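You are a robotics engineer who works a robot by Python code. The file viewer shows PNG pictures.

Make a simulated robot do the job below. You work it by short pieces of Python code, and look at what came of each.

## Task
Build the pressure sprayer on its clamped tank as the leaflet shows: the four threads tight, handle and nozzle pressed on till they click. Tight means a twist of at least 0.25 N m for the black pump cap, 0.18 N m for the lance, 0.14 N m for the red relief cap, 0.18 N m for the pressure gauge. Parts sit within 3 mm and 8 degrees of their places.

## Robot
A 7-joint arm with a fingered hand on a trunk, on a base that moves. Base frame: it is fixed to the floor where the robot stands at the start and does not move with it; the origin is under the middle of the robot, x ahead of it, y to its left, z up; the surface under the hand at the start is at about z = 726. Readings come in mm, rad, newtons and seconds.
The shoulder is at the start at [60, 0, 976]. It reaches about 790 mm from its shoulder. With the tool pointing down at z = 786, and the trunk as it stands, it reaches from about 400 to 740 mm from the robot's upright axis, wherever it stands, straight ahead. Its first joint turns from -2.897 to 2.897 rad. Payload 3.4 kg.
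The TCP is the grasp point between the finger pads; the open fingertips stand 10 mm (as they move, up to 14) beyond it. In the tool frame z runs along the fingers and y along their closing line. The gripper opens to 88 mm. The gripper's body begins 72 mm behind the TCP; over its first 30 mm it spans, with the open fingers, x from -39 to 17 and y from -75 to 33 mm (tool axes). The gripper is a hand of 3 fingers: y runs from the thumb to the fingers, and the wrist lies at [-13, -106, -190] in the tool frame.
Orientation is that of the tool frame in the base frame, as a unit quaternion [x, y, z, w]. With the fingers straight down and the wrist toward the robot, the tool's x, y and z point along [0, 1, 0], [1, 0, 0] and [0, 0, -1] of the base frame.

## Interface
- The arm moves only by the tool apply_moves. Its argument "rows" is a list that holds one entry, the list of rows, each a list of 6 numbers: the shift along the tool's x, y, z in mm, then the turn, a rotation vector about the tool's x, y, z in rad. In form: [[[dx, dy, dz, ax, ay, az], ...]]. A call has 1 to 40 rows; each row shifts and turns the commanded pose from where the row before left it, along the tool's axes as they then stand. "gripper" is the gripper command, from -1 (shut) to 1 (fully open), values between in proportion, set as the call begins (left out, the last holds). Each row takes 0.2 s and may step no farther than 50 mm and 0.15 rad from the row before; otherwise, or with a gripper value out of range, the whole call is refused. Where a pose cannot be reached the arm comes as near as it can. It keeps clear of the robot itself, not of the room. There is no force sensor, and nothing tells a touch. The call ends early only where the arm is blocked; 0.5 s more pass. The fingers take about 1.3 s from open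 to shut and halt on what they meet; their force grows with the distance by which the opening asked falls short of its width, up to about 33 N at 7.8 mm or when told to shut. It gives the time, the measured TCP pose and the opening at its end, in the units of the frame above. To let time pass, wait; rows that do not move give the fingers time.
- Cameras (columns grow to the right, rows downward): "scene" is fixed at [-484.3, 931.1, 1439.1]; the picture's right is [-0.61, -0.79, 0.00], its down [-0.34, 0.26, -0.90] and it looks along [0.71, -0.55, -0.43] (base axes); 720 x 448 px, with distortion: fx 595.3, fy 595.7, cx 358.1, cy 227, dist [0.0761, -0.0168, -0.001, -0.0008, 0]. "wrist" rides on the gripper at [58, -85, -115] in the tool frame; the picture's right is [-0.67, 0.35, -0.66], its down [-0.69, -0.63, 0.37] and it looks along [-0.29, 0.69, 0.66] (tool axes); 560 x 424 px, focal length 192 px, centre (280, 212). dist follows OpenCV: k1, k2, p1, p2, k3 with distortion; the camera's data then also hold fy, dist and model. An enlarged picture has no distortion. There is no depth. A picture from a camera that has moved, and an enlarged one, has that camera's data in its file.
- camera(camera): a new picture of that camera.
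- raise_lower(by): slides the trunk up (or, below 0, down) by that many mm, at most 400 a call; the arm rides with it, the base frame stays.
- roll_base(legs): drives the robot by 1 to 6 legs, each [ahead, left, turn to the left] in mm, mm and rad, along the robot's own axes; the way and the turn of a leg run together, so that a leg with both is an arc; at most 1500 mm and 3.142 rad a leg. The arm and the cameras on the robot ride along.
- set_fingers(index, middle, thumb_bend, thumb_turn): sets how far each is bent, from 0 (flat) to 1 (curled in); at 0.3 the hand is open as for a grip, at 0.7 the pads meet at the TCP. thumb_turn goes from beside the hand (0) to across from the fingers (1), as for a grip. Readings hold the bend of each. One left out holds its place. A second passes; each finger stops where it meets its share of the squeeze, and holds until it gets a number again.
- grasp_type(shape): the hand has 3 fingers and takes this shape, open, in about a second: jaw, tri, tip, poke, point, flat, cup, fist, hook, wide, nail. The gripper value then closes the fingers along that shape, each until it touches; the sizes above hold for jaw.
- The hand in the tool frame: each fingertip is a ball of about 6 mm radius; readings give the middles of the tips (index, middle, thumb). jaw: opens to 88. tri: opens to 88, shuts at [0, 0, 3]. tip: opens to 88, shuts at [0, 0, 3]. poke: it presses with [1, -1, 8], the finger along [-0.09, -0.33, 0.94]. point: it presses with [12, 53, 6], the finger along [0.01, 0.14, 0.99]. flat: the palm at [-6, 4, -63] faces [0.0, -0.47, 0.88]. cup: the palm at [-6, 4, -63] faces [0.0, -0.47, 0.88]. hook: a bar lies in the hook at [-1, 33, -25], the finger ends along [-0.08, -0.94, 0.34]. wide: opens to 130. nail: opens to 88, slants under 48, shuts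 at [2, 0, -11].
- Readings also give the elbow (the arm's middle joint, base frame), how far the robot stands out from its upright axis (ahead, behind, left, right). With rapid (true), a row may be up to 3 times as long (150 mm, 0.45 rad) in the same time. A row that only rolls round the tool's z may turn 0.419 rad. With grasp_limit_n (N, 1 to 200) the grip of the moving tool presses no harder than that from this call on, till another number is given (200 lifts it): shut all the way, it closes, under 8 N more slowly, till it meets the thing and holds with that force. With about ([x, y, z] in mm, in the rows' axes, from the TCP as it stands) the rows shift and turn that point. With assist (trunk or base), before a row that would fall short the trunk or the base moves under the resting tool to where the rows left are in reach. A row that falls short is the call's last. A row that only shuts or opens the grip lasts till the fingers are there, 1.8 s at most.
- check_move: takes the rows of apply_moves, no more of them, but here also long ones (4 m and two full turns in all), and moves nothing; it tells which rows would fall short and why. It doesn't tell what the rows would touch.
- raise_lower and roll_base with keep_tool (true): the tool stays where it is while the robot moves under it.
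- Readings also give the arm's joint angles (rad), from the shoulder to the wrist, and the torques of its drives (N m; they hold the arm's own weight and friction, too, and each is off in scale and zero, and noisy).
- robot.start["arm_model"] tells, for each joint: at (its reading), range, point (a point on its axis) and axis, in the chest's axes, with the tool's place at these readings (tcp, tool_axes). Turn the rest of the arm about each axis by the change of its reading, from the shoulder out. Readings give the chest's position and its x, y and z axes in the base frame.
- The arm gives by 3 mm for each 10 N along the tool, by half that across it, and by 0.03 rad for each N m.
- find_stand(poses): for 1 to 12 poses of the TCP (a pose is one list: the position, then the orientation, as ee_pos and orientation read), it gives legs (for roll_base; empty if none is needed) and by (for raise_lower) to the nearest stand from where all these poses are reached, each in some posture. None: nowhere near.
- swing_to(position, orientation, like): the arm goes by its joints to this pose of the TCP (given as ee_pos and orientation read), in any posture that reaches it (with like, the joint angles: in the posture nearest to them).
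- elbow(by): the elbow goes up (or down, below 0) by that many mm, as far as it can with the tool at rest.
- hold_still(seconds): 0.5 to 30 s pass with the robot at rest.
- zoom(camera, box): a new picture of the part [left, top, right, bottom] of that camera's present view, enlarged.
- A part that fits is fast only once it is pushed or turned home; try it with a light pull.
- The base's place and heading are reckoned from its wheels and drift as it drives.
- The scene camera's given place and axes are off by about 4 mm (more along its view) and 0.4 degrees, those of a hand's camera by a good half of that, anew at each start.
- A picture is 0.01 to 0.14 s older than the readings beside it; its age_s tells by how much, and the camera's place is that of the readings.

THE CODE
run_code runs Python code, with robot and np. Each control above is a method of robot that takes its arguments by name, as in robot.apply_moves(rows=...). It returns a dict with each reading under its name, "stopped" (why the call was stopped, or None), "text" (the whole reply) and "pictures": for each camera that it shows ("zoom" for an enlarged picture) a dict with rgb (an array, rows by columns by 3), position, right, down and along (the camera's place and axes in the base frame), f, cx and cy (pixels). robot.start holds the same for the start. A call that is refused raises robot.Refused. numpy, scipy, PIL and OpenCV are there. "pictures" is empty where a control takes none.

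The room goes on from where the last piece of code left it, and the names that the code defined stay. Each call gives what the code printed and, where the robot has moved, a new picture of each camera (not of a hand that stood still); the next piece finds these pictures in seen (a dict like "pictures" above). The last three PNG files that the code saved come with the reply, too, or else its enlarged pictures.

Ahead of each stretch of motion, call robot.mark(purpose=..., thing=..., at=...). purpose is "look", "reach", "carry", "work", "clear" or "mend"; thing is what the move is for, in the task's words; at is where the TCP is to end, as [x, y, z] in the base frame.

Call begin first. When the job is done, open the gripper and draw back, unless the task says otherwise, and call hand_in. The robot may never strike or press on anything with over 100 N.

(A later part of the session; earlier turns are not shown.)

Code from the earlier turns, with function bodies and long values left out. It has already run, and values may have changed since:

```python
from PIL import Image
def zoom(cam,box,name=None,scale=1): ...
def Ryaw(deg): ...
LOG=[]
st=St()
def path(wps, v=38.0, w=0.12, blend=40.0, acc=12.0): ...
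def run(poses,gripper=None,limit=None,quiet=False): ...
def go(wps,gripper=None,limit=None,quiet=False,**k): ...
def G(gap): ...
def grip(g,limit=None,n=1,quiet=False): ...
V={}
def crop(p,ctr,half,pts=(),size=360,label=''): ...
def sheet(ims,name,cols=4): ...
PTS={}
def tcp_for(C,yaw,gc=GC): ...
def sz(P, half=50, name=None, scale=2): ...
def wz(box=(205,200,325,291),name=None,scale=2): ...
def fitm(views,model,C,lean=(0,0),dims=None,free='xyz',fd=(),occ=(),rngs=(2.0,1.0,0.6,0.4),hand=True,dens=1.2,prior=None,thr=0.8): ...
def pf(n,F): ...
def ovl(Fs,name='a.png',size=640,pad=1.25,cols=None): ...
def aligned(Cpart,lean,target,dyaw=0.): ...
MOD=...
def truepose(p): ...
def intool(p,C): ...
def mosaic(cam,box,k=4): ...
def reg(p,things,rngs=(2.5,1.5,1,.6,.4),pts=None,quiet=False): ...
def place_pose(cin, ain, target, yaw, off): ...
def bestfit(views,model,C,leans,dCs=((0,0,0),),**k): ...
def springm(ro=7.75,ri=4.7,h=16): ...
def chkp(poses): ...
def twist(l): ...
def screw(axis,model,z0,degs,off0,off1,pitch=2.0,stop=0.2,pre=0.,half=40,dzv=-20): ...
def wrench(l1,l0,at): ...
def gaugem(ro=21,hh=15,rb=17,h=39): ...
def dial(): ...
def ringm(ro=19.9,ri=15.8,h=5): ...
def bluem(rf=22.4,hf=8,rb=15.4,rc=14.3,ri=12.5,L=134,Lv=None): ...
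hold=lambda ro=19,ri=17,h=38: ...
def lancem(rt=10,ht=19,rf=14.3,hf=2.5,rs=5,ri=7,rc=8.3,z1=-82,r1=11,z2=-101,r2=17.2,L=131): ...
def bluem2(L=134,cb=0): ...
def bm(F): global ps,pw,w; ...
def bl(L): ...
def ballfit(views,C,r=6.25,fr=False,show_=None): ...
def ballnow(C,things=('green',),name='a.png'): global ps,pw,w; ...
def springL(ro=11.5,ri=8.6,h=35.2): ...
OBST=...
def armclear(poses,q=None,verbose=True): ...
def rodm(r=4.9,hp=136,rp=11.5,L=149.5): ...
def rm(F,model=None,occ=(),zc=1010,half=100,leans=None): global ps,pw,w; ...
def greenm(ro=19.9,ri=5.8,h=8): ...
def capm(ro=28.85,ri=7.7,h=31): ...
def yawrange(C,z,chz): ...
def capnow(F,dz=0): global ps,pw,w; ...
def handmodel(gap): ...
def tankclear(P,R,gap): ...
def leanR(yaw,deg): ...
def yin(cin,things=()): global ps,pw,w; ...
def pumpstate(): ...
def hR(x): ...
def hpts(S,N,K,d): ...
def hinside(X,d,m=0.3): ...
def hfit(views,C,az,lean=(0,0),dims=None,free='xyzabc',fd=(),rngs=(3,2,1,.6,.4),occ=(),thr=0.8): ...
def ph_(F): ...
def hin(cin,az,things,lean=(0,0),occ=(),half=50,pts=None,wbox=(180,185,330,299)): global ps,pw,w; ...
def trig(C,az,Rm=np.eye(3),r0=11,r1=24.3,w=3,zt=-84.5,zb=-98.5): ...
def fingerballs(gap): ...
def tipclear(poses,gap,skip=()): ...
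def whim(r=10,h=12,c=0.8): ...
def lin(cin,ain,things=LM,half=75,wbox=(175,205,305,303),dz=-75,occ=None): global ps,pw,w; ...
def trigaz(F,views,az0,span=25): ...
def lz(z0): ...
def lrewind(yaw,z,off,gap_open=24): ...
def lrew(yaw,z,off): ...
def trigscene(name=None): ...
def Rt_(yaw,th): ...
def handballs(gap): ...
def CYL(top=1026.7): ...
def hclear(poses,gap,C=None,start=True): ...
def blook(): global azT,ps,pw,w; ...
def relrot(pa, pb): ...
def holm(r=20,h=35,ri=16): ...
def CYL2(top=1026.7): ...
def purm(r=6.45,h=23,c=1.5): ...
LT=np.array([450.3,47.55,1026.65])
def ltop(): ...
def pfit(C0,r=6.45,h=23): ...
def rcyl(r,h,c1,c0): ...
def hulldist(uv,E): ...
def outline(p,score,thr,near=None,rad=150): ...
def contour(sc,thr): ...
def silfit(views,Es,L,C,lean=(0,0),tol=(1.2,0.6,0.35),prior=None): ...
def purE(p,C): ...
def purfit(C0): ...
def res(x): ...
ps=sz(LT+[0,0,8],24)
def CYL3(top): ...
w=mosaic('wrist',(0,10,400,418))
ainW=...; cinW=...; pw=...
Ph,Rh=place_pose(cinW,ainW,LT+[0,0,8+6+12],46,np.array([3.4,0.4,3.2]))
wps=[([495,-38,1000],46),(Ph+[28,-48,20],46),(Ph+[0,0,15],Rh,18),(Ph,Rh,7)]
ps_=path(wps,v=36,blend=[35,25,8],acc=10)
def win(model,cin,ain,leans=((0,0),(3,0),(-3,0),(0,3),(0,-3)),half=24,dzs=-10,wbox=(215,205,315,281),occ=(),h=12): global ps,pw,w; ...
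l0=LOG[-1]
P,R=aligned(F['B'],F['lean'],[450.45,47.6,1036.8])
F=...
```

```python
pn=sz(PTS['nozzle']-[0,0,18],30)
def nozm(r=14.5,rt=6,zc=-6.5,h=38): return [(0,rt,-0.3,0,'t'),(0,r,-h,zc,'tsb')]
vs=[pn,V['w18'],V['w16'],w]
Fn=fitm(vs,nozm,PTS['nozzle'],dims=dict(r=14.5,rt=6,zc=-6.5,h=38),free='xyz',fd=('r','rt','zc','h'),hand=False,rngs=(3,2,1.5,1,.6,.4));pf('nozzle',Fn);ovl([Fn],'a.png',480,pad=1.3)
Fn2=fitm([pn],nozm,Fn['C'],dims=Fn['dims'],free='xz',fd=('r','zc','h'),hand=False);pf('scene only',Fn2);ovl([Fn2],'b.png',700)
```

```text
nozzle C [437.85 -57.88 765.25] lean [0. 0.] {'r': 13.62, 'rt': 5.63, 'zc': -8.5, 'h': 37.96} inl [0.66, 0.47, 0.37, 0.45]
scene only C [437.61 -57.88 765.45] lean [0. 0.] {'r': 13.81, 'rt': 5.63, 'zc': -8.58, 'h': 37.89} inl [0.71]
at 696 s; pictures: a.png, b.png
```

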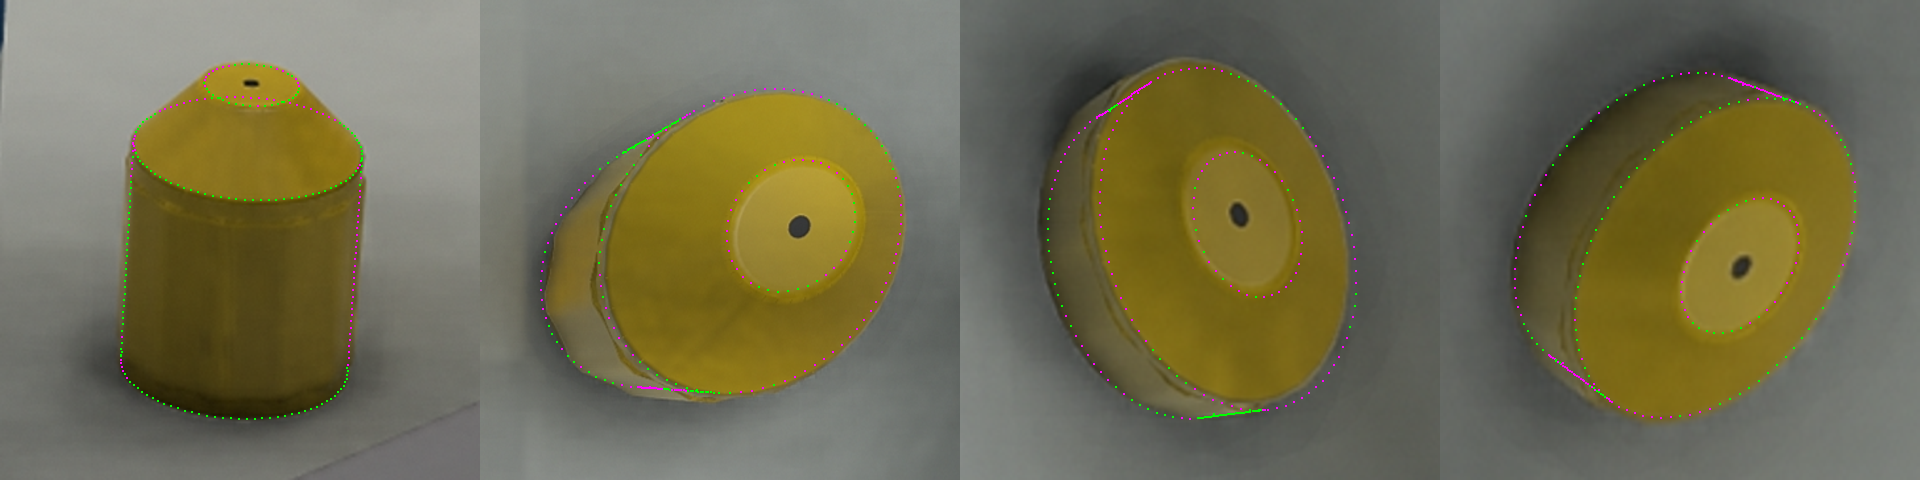

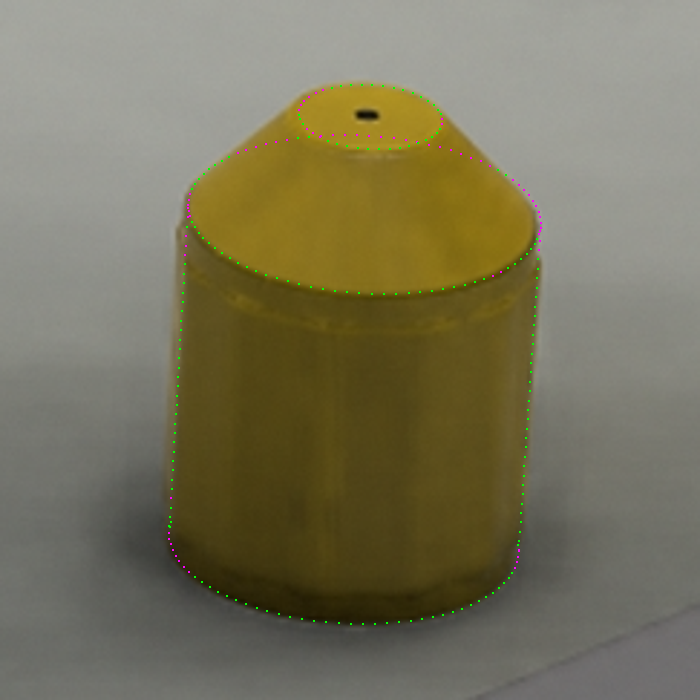

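```python
MOD['nozzle']=nozm(13.8,5.63,-8.55,38);PTS['nozzle']=np.array([437.8,-58.0,765.3])
def CYL4(top):
    C=CYL3(top);C.pop('white');return C
gcn=np.array([-1.5,0.2,3]);yw=50
Pg=tcp_for(PTS['nozzle']-[0,0,16],yw,gcn)-[2.8,0.5,3.0]
wps=[(st.cP+[0,0,24],st.cR,12),([452,-45,1054],yw),(Pg+[0,0,130],yw),(Pg+[0,0,27],yw,30)]
ps_=path(wps,blend=[12,40,30]);print(len(ps_),Pg);chkp(ps_+[(Pg,Ryaw(yw))]);hclear(ps_+[(Pg,Ryaw(yw))],42,CYL4(1038.8));OBST['lanceT']=(450.3,47.55,14,1039);armclear(ps_+[(Pg,Ryaw(yw))])
```

```text
15 [433.72 -57.69 749.3 ]
every row is in reach

{'ltop': (7.9, 3), 'flange': (19.1, 0), 'stem': (27.2, 0), 'lneck': (46.0, 9), 'lbase': (41.0, 9), 'trig': (35.7, 9), 'pump': (77.7, 0), 'gauge': (121.0, 0), 'tank': (31.0, 11), 'bar': (7.6, 0), 'holder': (248.2, 15), 'nozzle': (3.8, 15)}
{'red': (189, 0, 18), 'gauge': (136, 10, 18), 'pump': (118, 9, 18), 'lanceport': (64, 15, 18), 'tank': (47, 12, 18), 'handleA': (89, 0, 18), 'handleB': (79, 0, 18), 'handleC': (107, 0, 18), 'lanceT': (52, 0, 19), 'holder': (271, 15, 18)} q [ 1.57  1.11  1.05  2.26 -0.85  0.34 -0.89]
at 696 s; pictures: scene, wrist
```

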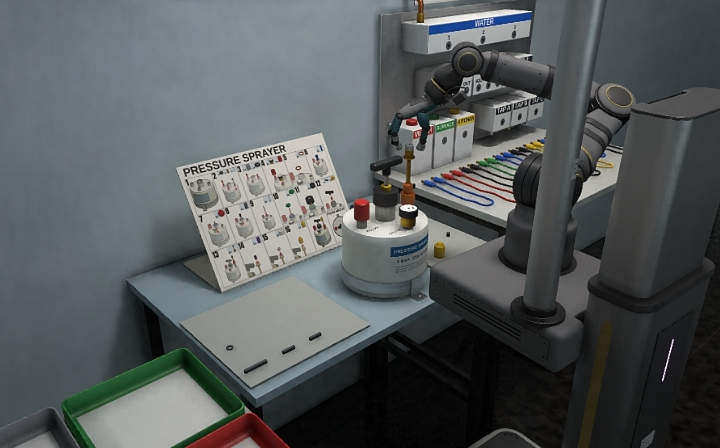

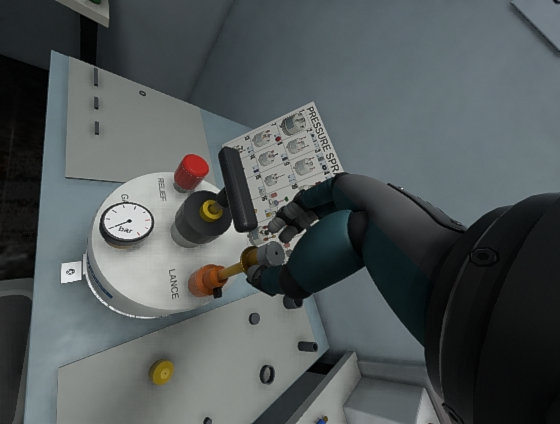

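```python
wps=[(st.cP+[0,0,28],st.cR,12),([452,-45,1058],yw),(Pg+[0,0,130],yw),(Pg+[0,0,27],yw,30)]
ps_=path(wps,blend=[13,40,30])
robot.mark(purpose='reach',thing='nozzle',at=[float(x) for x in Pg+[2.8,0.5,3.0]])
run(ps_,gripper=G(42))
w=mosaic('wrist',(0,10,400,418));reg(w,['nozzle'])
pw=wz((205,205,315,288));pw['dv']=w['dv'];ps=sz(PTS['nozzle']-[0,0,12],32)
Fq=fitm([pw,ps],MOD['nozzle'],PTS['nozzle'],free='xyz');pf('nozzle',Fq);ci=intool(pw,Fq['C']);print(ci);ovl([Fq],'a.png',700,pad=1.8)
```

```text
t=700.3 P [436.7 -58.6 778.5] yaw 50.1 lean [ 0.35 -0.37] | cmd-P [-2.98  0.91 -2.2 ] rot [-0.37 -0.35 -0.12] | gap 41.5 stopped None
    q [ 1.83  1.77  1.42  2.27 -1.51  1.   -0.51] tq [0.24, -3.97, 5.27, 2.06, 0.16, -0.5, 0.03] chest [59.5, -0.3, 1029.7] tips [[4.4, 26.1, 3.1], [-8.1, 26.7, 4.0], [0.0, -27.7, 2.9]]
reg ['nozzle 0.77'] res 0.2 true-ee [0.4  1.09 0.07] true-cmd [3.38 0.18 2.27] [0.37 0.34 0.21]
nozzle C [437.72 -57.96 765.45] lean [0. 0.] {} inl [0.74, 0.63]
[-0.88  0.04 13.12]
at 700 s; pictures: scene, wrist, a.png
```

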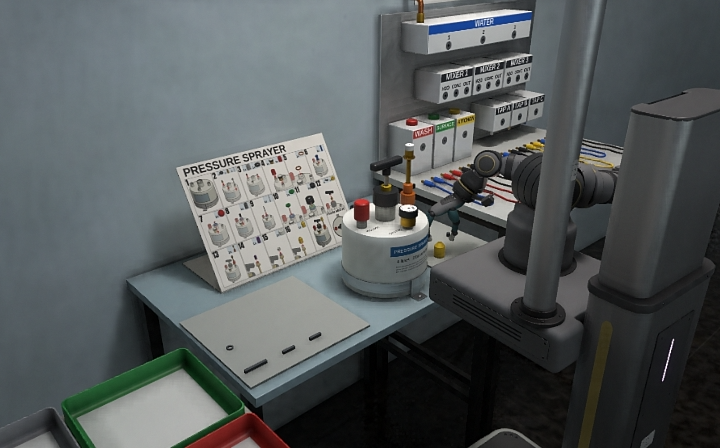

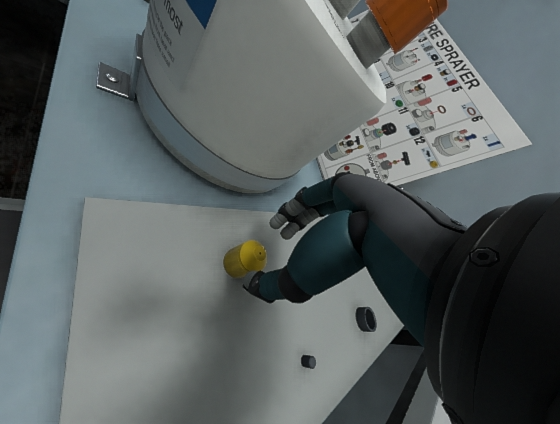

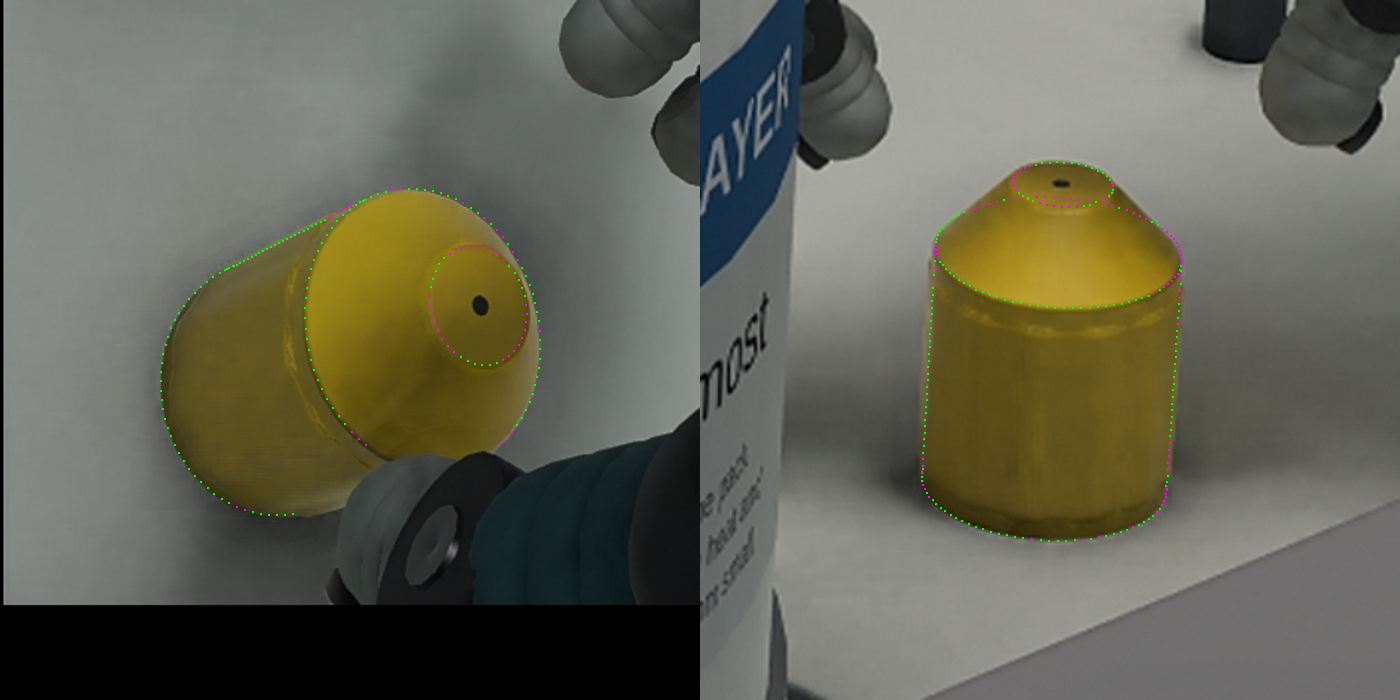

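```python
P=st.cP+st.cR@[0.3,-0.2,0]+[0,0,-26.0]
go([(P+[0,0,8],st.cR,9),(P,st.cR,4)],blend=3)
pw=wz((215,195,325,278));pw['dv']=w['dv'];ps=sz(PTS['nozzle']-[0,0,12],32);Fq=fitm([pw,ps],MOD['nozzle'],PTS['nozzle'],free='xyz');ci=intool(pw,Fq['C']);print(ci,Fq['inl'])
if abs(ci[0]+1.3)<1.6 and abs(ci[1]-0.2)<1.6 and ci[2]<-11:
    grip(G(20),limit=20)
    robot.mark(purpose='carry',thing='nozzle',at=[450,47,1036])
    go([(st.cP+[0,0,28],st.cR,8)])
    pw=wz((215,195,325,278));pw['dv']=w['dv'];P,R=truepose(pw);ps=sz(P-[0,0,10],38)
    Fq=bestfit([pw,ps],MOD['nozzle'],P+R@[-1.5,0.3,-14],[(0,0),(3,0),(-3,0),(0,3),(0,-3)]);pf('nozzle',Fq);cinN=intool(pw,Fq['C']);ainN=R.T@Fq['R'][:,2];print(cinN,np.degrees(ainN[:2]))
ovl([Fq],'a.png',700,pad=1.8)
```

```text
t=701.6 P [436.4 -57.4 754. ] yaw 50.1 lean [ 0.46 -0.41] | cmd-P [-3.04 -0.25 -3.7 ] rot [-0.41 -0.46 -0.12] | gap 41.5 stopped None
    q [ 1.82  1.72  1.32  2.25 -1.52  0.9  -0.54] tq [0.15, -3.73, 4.93, 1.59, 0.09, -0.66, -0.02] chest [58.6, -0.1, 1027.5] tips [[4.4, 26.1, 3.1], [-8.1, 26.7, 4.0], [0.0, -27.7, 2.9]]
[ -2.32   1.42 -10.95] [0.69, 0.7]
at 702 s; pictures: scene, wrist, a.png
```

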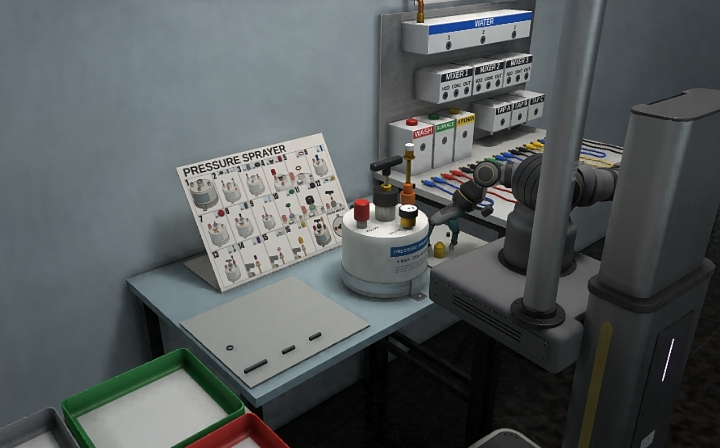

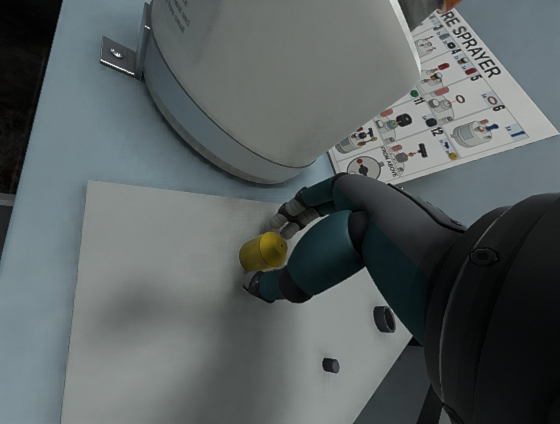

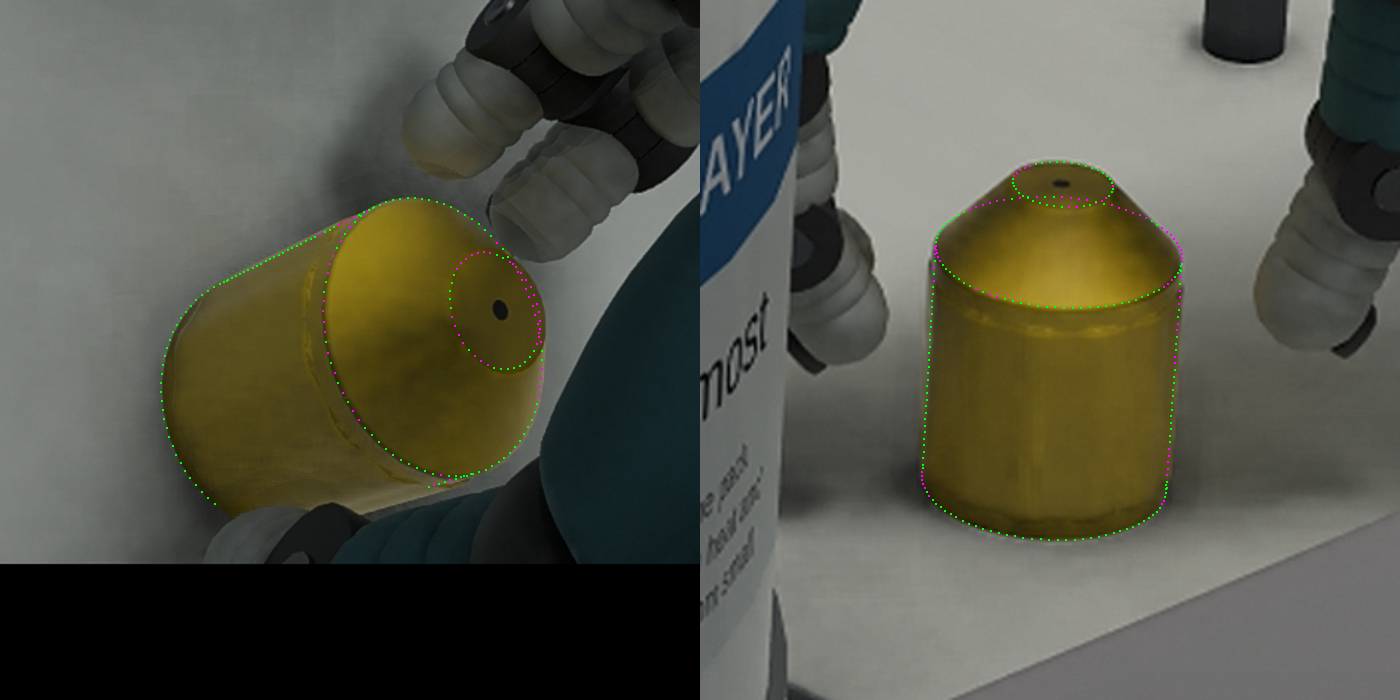

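```python
go([(st.cP+st.cR@[-0.7,0.7,0]+[0,0,-2.2],st.cR,3)],quiet=True)
grip(G(20),limit=20)
robot.mark(purpose='carry',thing='nozzle',at=[450,47,1036])
go([(st.cP+[0,0,28],st.cR,8)])
pw=wz((215,195,325,278));pw['dv']=w['dv'];P,R=truepose(pw);ps=sz(P-[0,0,10],38)
Fq=bestfit([pw,ps],MOD['nozzle'],P+R@[-1.5,0.3,-14],[(0,0),(3,0),(-3,0),(0,3),(0,-3)]);pf('nozzle',Fq);cinN=intool(pw,Fq['C']);ainN=R.T@Fq['R'][:,2];print(cinN,np.degrees(ainN[:2]))
ovl([Fq],'a.png',700,pad=1.8)
```

```text
t=703.9 P [436.7 -59.  751.9] yaw 50.1 lean [ 0.35 -0.37] | cmd-P [-2.35  1.44 -3.8 ] rot [-0.37 -0.35 -0.12] | gap 21.2 stopped None
    q [ 1.81  1.73  1.32  2.24 -1.53  0.9  -0.54] tq [0.26, -4.14, 5.16, 1.96, 0.17, -0.49, 0.03] chest [58.6, -0.1, 1027.5] tips [[4.4, 16.1, 3.4], [-9.5, 17.5, 2.6], [0.3, -17.2, 2.3]]
 t=705.4 P [436.  -58.  777.3] yaw 50.1 lean [ 0.35 -0.37] | cmd-P [-1.65  0.44 -1.2 ] rot [-0.37 -0.35 -0.12] | gap 21.9 stopped None
    q [ 1.82  1.69  1.4   2.27 -1.46  0.93 -0.52] tq [-0.44, -4.41, 5.69, 1.84, 0.16, -0.56, 0.02] chest [58.5, -0.1, 1027.5] tips [[4.4, 16.1, 3.4], [-10.1, 16.0, 3.6], [-0.7, -17.6, 2.1]]
nozzle C [437.91 -59.55 792.65] lean [0.32 0.1 ] {} inl [0.47, 0.69]
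[ -1.37  -1.08 -13.37] [0.3  0.36]
at 705 s; pictures: scene, wrist, a.png
```

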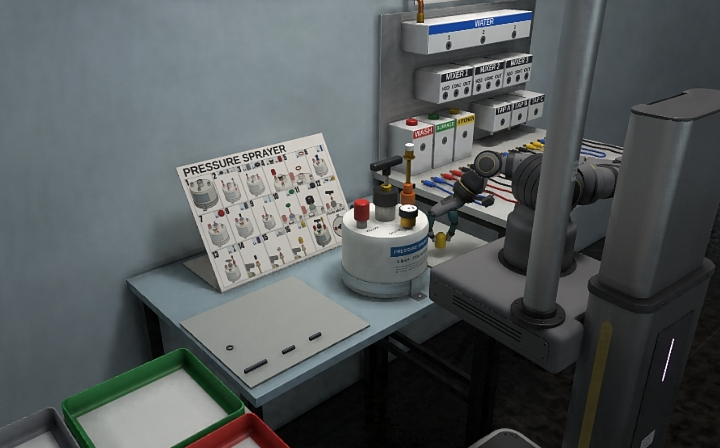

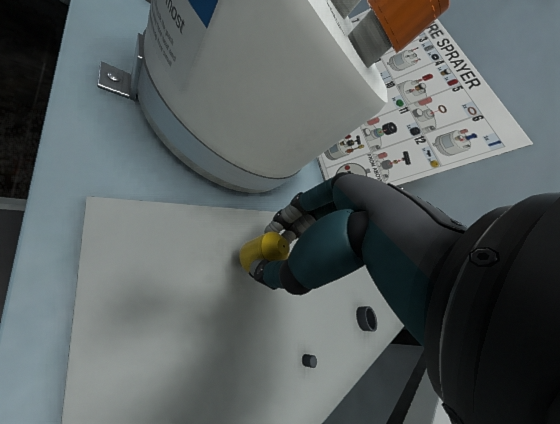

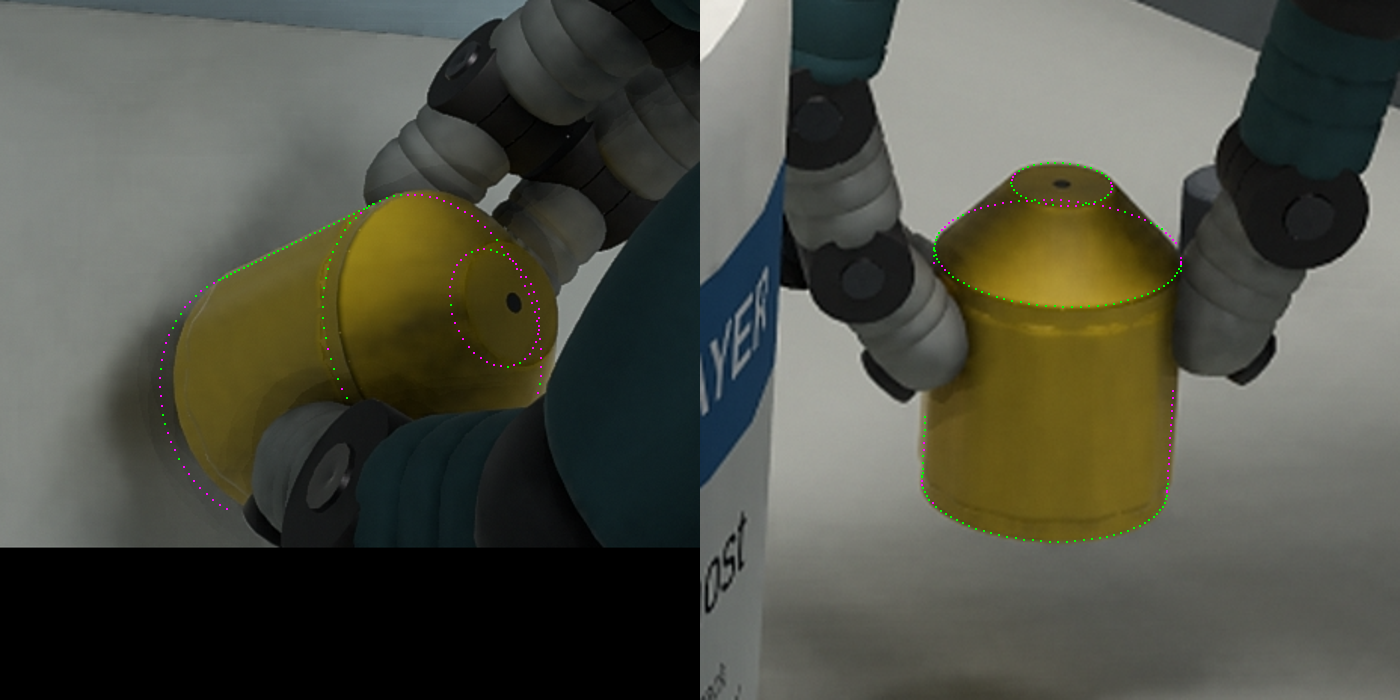

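```python
cinN=np.array([-1.8,-0.2,-14.3]);ainN=np.array([0,0,-1.])
Ph,Rh=place_pose(cinN,ainN,[450.3,47.55,1038.8+7+38],48,np.array([3.4,0.0,3.2]))
wps=[([438,-52,1030],49),(Ph+[-4,-52,18],48),(Ph+[0,0,14],Rh,18),(Ph,Rh,7)]
ps_=path(wps,v=36,blend=[35,25,7],acc=10);print(len(ps_),Ph);chkp(ps_);hclear(ps_,22,CYL4(1038.8))
for p,r in ps_[-9:]: print(p,'%.0f'%np.hypot(*(p-LT)[:2]),'bottom %.0f'%(p[2]+3-24))
run(ps_)
def nin(cin,ain): return win(MOD['nozzle'],cin,ain,half=36,dzs=-28,wbox=(210,195,330,286),h=38)
F=nin(cinN,ainN);ovl([F],'a.png',800,pad=1.7)
```

```text
17 [ 445.7   48.9 1066.3]
every row is in reach

{'ltop': (18.7, 16), 'flange': (44.8, 7), 'stem': (50.8, 16), 'lneck': (49.0, 5), 'lbase': (43.3, 4), 'trig': (38.6, 5), 'pump': (102.4, 5), 'gauge': (128.7, 5), 'tank': (33.0, 3), 'bar': (38.6, 16), 'holder': (253.1, 0), 'nozzle': (3.7, 0)}
[ 438.42  -45.24 1030.4 ] 94 bottom 1009
[ 439.89  -27.03 1057.73] 75 bottom 1037
[ 441.3    -8.39 1075.46] 57 bottom 1054
[ 442.48    7.04 1081.59] 41 bottom 1061
[ 443.75   23.63 1082.24] 25 bottom 1061
[ 445.06   40.58 1080.94] 9 bottom 1060
[ 445.62   47.89 1077.7 ] 5 bottom 1057
[ 445.7    48.9  1071.85] 5 bottom 1051
[ 445.7   48.9 1066.3] 5 bottom 1045
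 t=709.3 P [ 449.6   48.  1070.1] yaw 48.5 lean [0.25 0.03] | cmd-P [-3.9  0.9 -3.8] rot [ 0.02 -0.26 -0.53] | gap 21.9 stopped None
    q [ 1.48  1.18  2.19  2.05 -0.88  1.23 -0.04] tq [0.46, -3.34, 4.38, -2.84, 0.01, -0.76, 0.0] chest [58.6, 0.3, 1030.7] tips [[4.4, 16.1, 3.4], [-10.4, 16.0, 3.3], [0.0, -17.2, 2.1]]
reg ['lance 0.55', 'Ecap 0.49', 'Egauge 0.74', 'Eyel 0.69', 'Ered 0.46'] res 2.8 true-ee [-0.24  0.73 -0.14] true-cmd [ 3.67 -0.17  3.66] [-0.12  0.3   0.49]
held C [ 451.18   47.34 1084.46] lean [1.07 0.36] {} inl [0.6, 0.73]
  bottom [ 450.47   47.1  1046.47] in tool [ -2.25   0.09 -14.5 ] [-0.42  0.69]
at 709 s; pictures: scene, wrist, a.png
```

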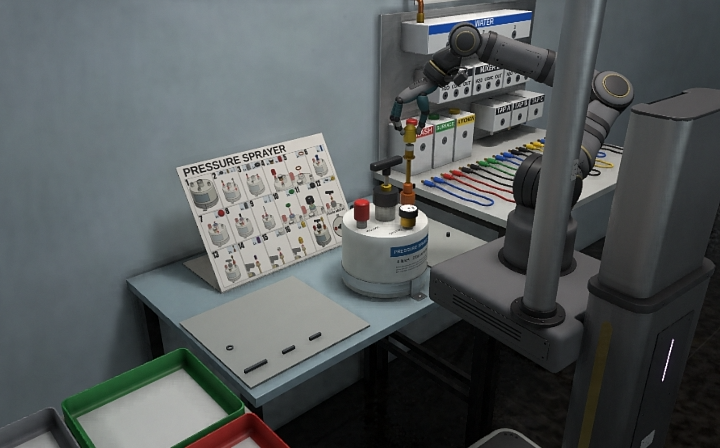

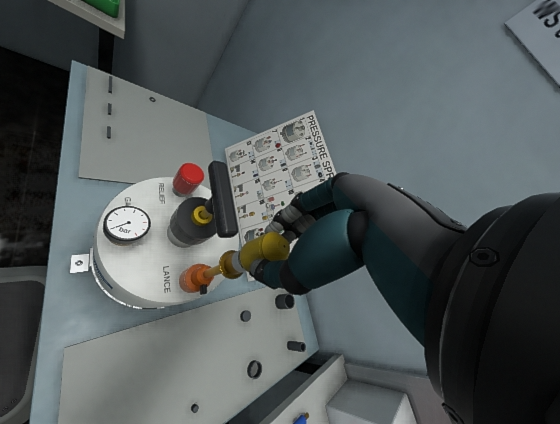

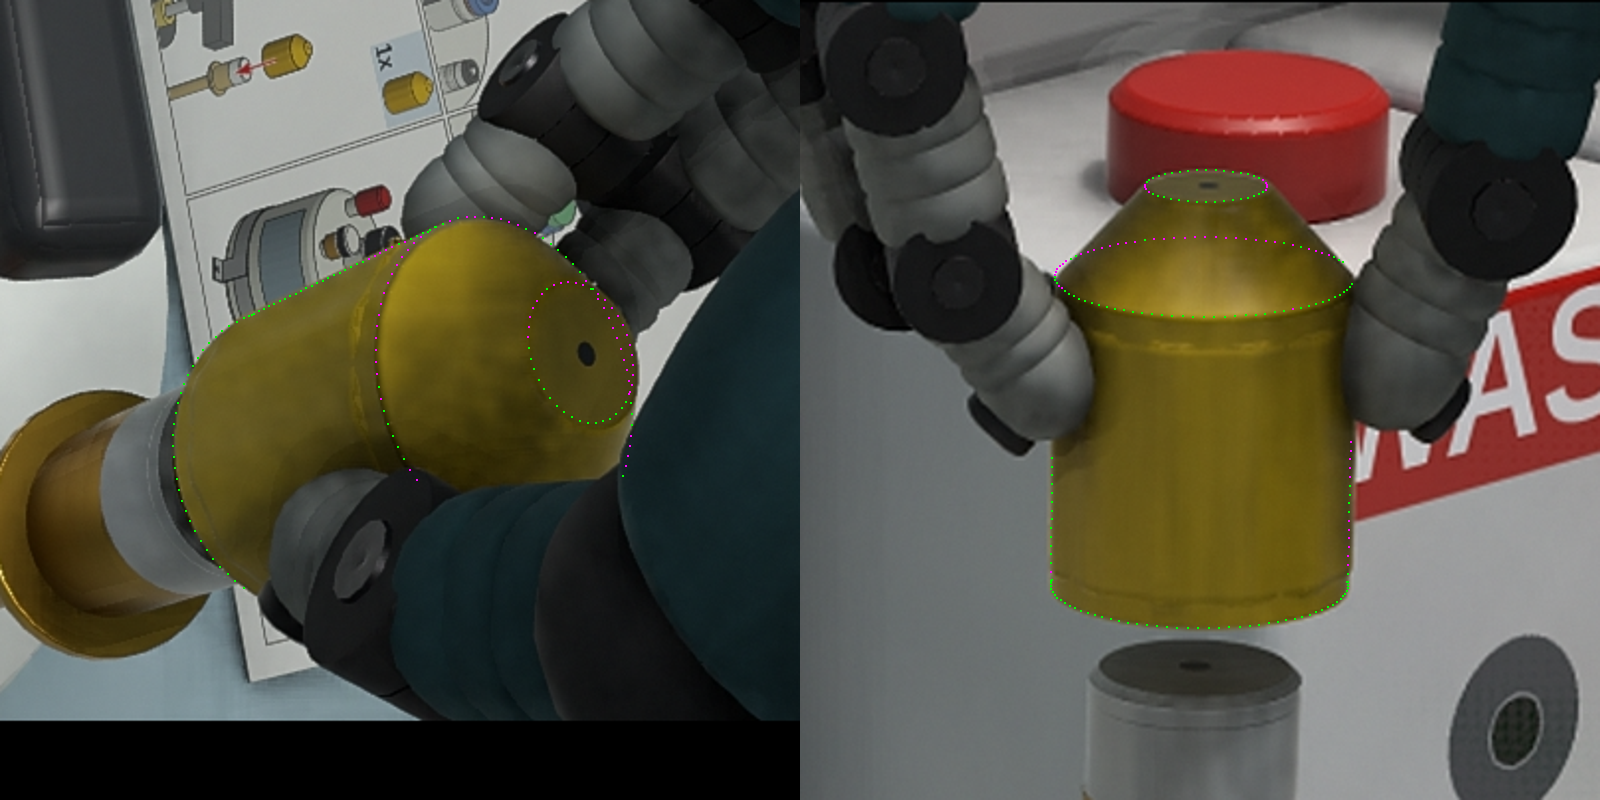

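```python
l0=LOG[-1]
P,R=aligned(F['B'],F['lean'],[450.55,47.85,1041.0])
go([(P,R,3),(P+[0,0,-10.5],R,3.5)],blend=1)
print(wrench(LOG[-1],l0,st.P)[0])
F=nin(F['cin'],F['ain']);ovl([F],'a.png',800,pad=1.7)
```

```text
t=710.8 P [ 448.    47.3 1054.1] yaw 48.2 lean [-0.63 -0.37] | cmd-P [-2.59  2.23 -3.85] rot [-0.01 -0.44 -0.17] | gap 21.9 stopped None
    q [ 1.5   1.22  2.17  2.12 -0.93  1.19 -0.03] tq [0.46, -3.33, 4.5, -2.54, -0.02, -0.75, 0.01] chest [58.1, 0.6, 1031.2] tips [[4.4, 16.1, 3.4], [-10.4, 16.0, 3.3], [0.0, -17.2, 2.1]]
[-1.33  0.2  -0.6  -0.   -0.3  -0.16]
reg ['lance 0.53', 'Ecap 0.49', 'Egauge 0.78', 'Eyel 0.74', 'Ered 0.54'] res 3.0 true-ee [ 0.38  1.61 -0.3 ] true-cmd [ 2.97 -0.61  3.55] [-0.02  0.35  0.19]
held C [ 450.28   47.14 1068.29] lean [ 0.63 -0.66] {} inl [0.72, 0.74]
  bottom [ 449.86   47.58 1030.29] in tool [ -2.68   0.13 -14.47] [-1.22  0.66]
at 711 s; pictures: scene, wrist, a.png
```

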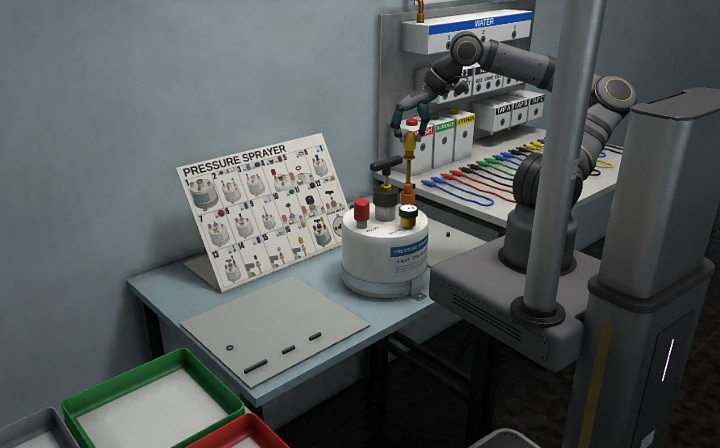

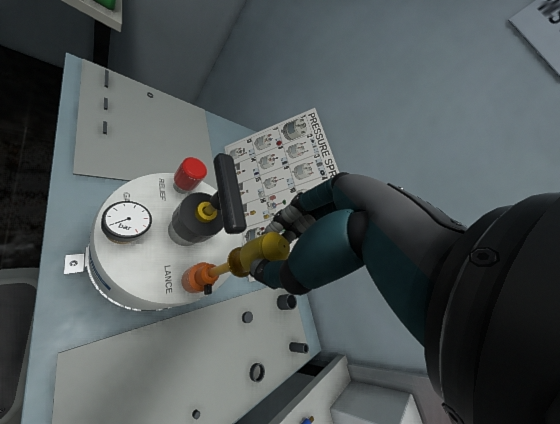

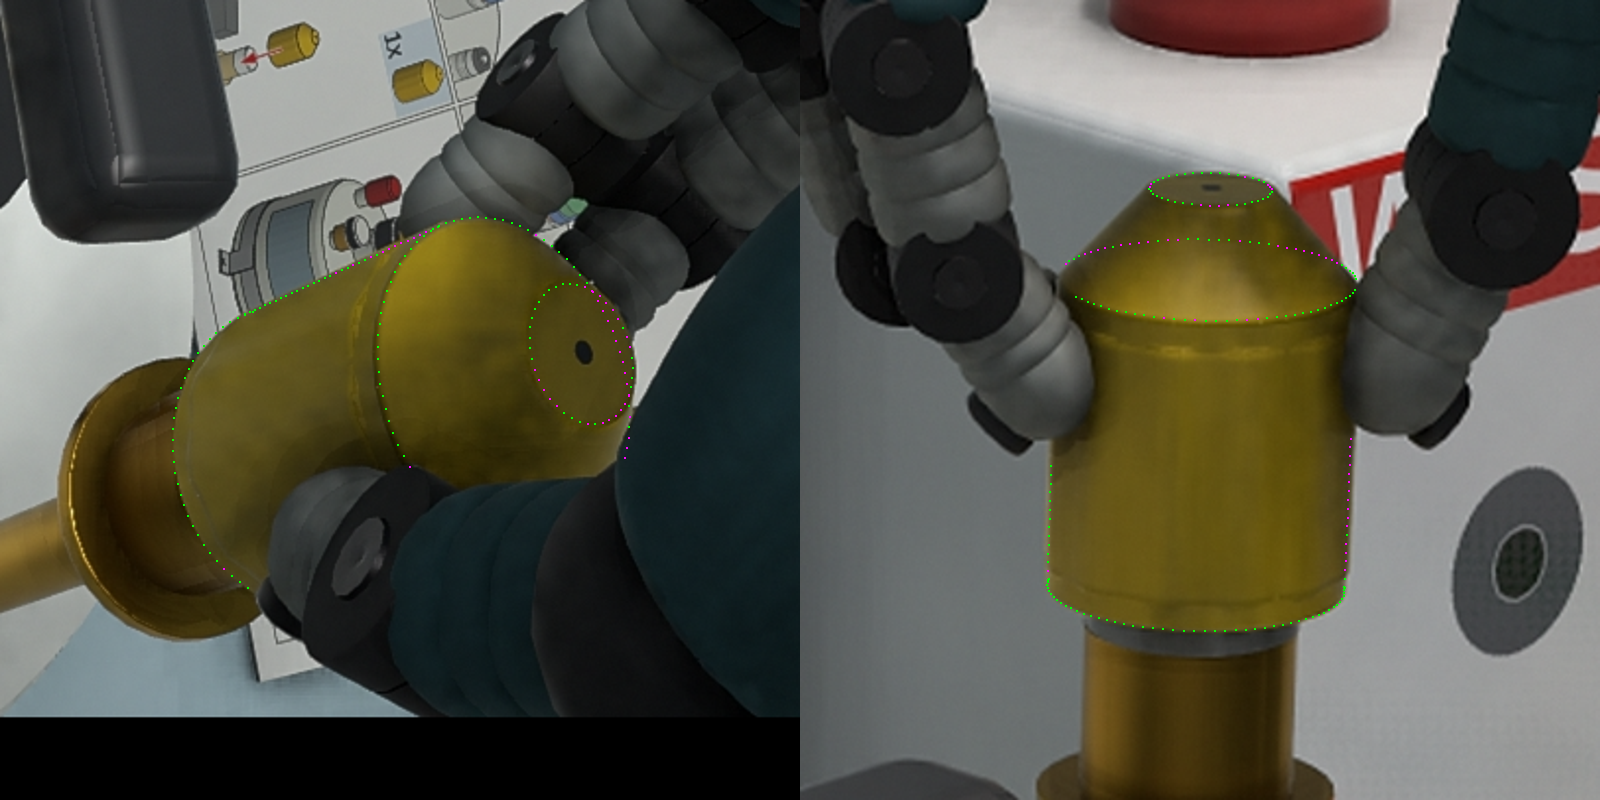

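```python
P,R=aligned(F['B'],np.array(F['lean'])*0.6,[450.4,47.7,1028.5])
go([(P,R,2.5),(P+[0,0,-15.5],R,4)],blend=1)
print(wrench(LOG[-1],l0,st.P)[0])
F=nin(F['cin'],F['ain']);ovl([F],'a.png',800,pad=1.7)
```

```text
t=712.7 P [ 449.2   48.  1039.2] yaw 48.3 lean [-1.17 -0.17] | cmd-P [-3.39  1.79 -6.29] rot [-0.2  -0.28 -0.27] | gap 22.6 stopped None
    q [ 1.52  1.23  2.14  2.16 -0.96  1.15 -0.03] tq [0.29, -3.62, 2.91, -1.62, -0.14, 0.27, 0.0] chest [57.7, 0.6, 1031.3] tips [[4.4, 16.1, 3.4], [-9.3, 16.4, 2.8], [1.4, -16.6, 1.7]]
[-0.06  0.3  -3.72 -0.54  0.35 -0.11]
reg ['lance 0.55', 'Ecap 0.45', 'Egauge 0.79', 'Eyel 0.75', 'Ered 0.53'] res 3.1 true-ee [ 0.06  1.01 -0.91] true-cmd [ 3.45 -0.78  5.38] [0.09 0.27 0.21]
held C [ 450.26   47.89 1054.41] lean [0.43 0.14] {} inl [0.67, 0.76]
  bottom [ 449.98   47.79 1016.41] in tool [ -1.73   0.06 -16.09] [-1.07  1.22]
at 713 s; pictures: scene, wrist, a.png
```

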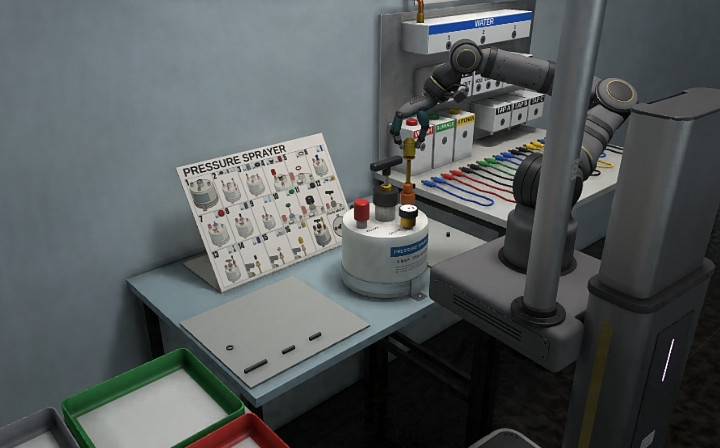

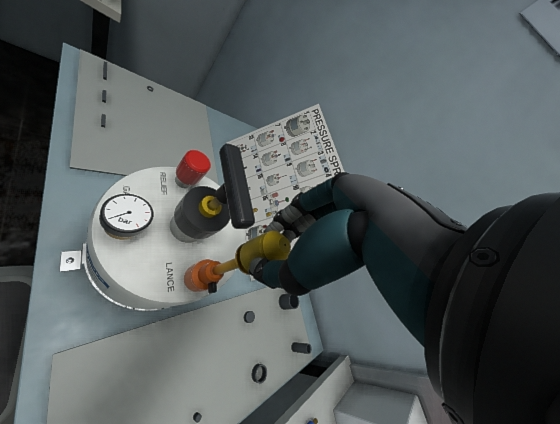

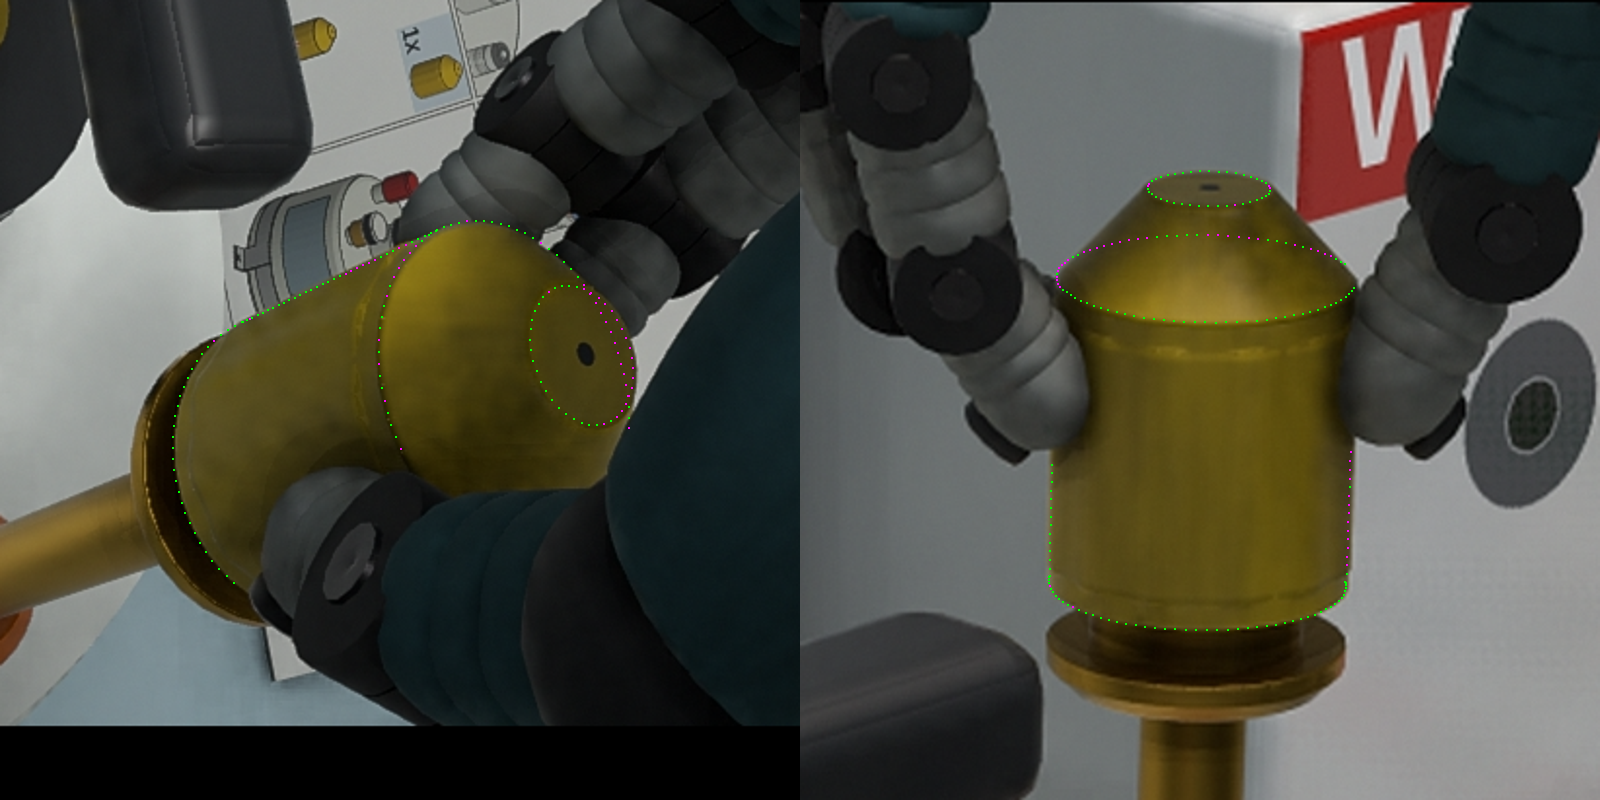

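```python
p=zoom('scene',[305,205,345,235],None,2)
p17=V['w17'];ims=[Image.fromarray(p['rgb']).resize((1100,688),Image.BICUBIC).crop((200,0,888,688)).resize((800,800),Image.BICUBIC),crop(p17,(1075,345),70,(),800)]
sheet(ims,'a.png',2)
```

```text
at 713 s; pictures: a.png
```

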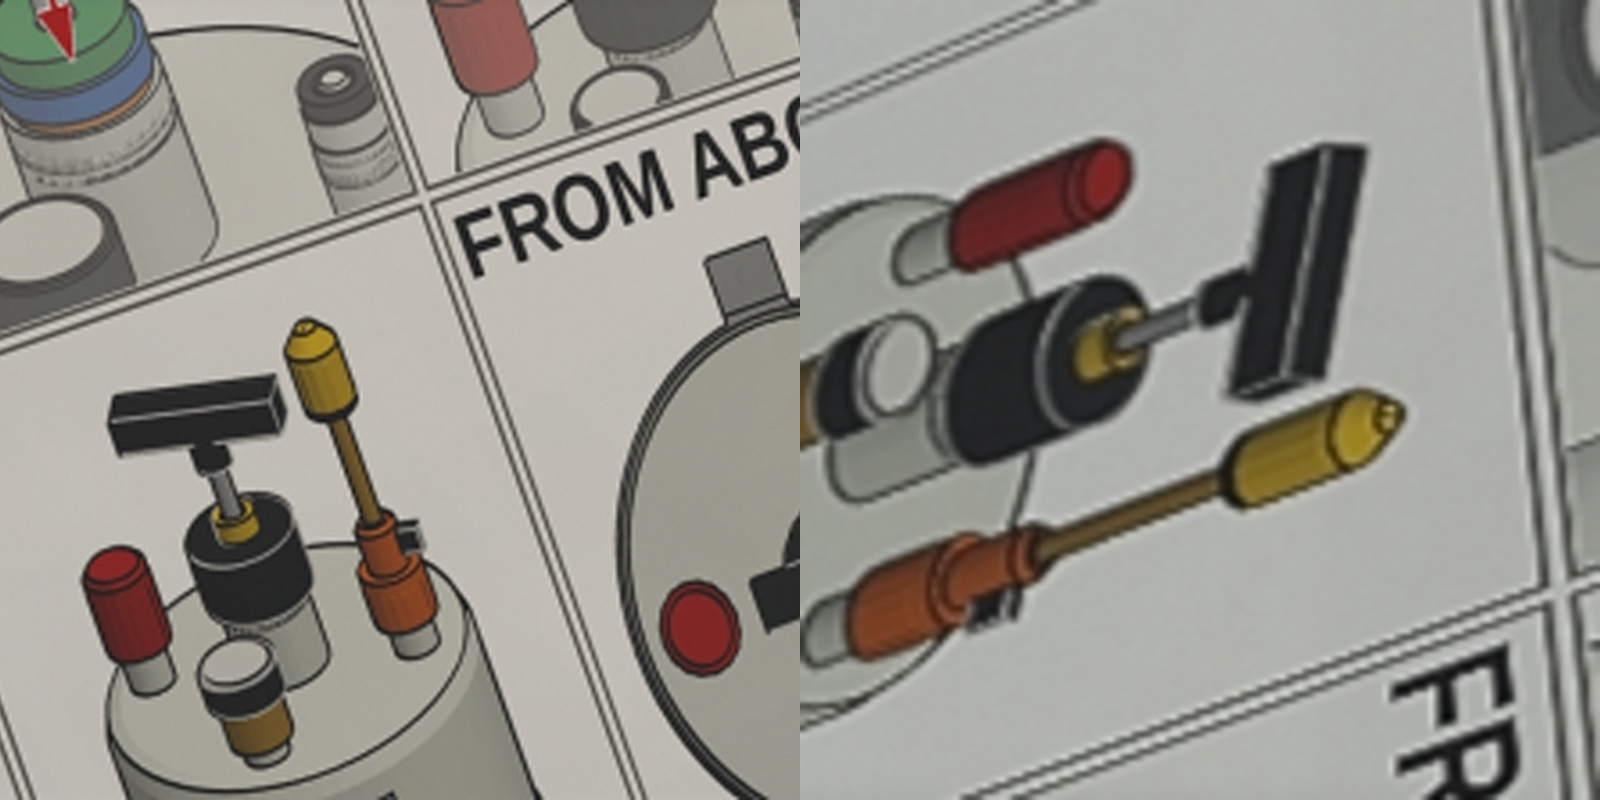

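```python
robot.mark(purpose='work',thing='nozzle',at=[449,48,1032])
go([(st.cP+[0.2,0,-5.0],st.cR,2)],gripper=G(16.5),limit=29)
print(wrench(LOG[-1],l0,st.P)[0])
F=nin(F['cin'],F['ain']);ovl([F],'a.png',800,pad=1.7)
```

```text
t=714.0 P [ 449.3   48.4 1036. ] yaw 48.2 lean [-1.23 -0.02] | cmd-P [-3.29  1.39 -8.09] rot [-0.05 -0.22 -0.16] | gap 20.1 stopped None
    q [ 1.52  1.23  2.13  2.17 -0.96  1.14 -0.02] tq [0.26, -3.89, 1.46, -0.63, -0.24, 0.57, -0.05] chest [57.1, 0.7, 1031.4] tips [[4.2, 15.2, 3.1], [-9.3, 16.4, 2.8], [1.4, -16.6, 1.7]]
[ 0.52  0.71 -8.59 -0.49  0.27 -0.11]
reg ['lance 0.48', 'Ecap 0.45', 'Egauge 0.78', 'Eyel 0.74', 'Ered 0.52'] res 3.7 true-ee [ 0.14  1.02 -0.48] true-cmd [ 3.43 -0.37  7.6 ] [0.29 0.26 0.2 ]
held C [ 450.35   47.67 1052.42] lean [0.42 0.15] {} inl [0.69, 0.79]
  bottom [ 450.07   47.57 1014.43] in tool [ -2.05  -0.41 -16.89] [-0.93  1.37]
at 714 s; pictures: scene, wrist, a.png
```

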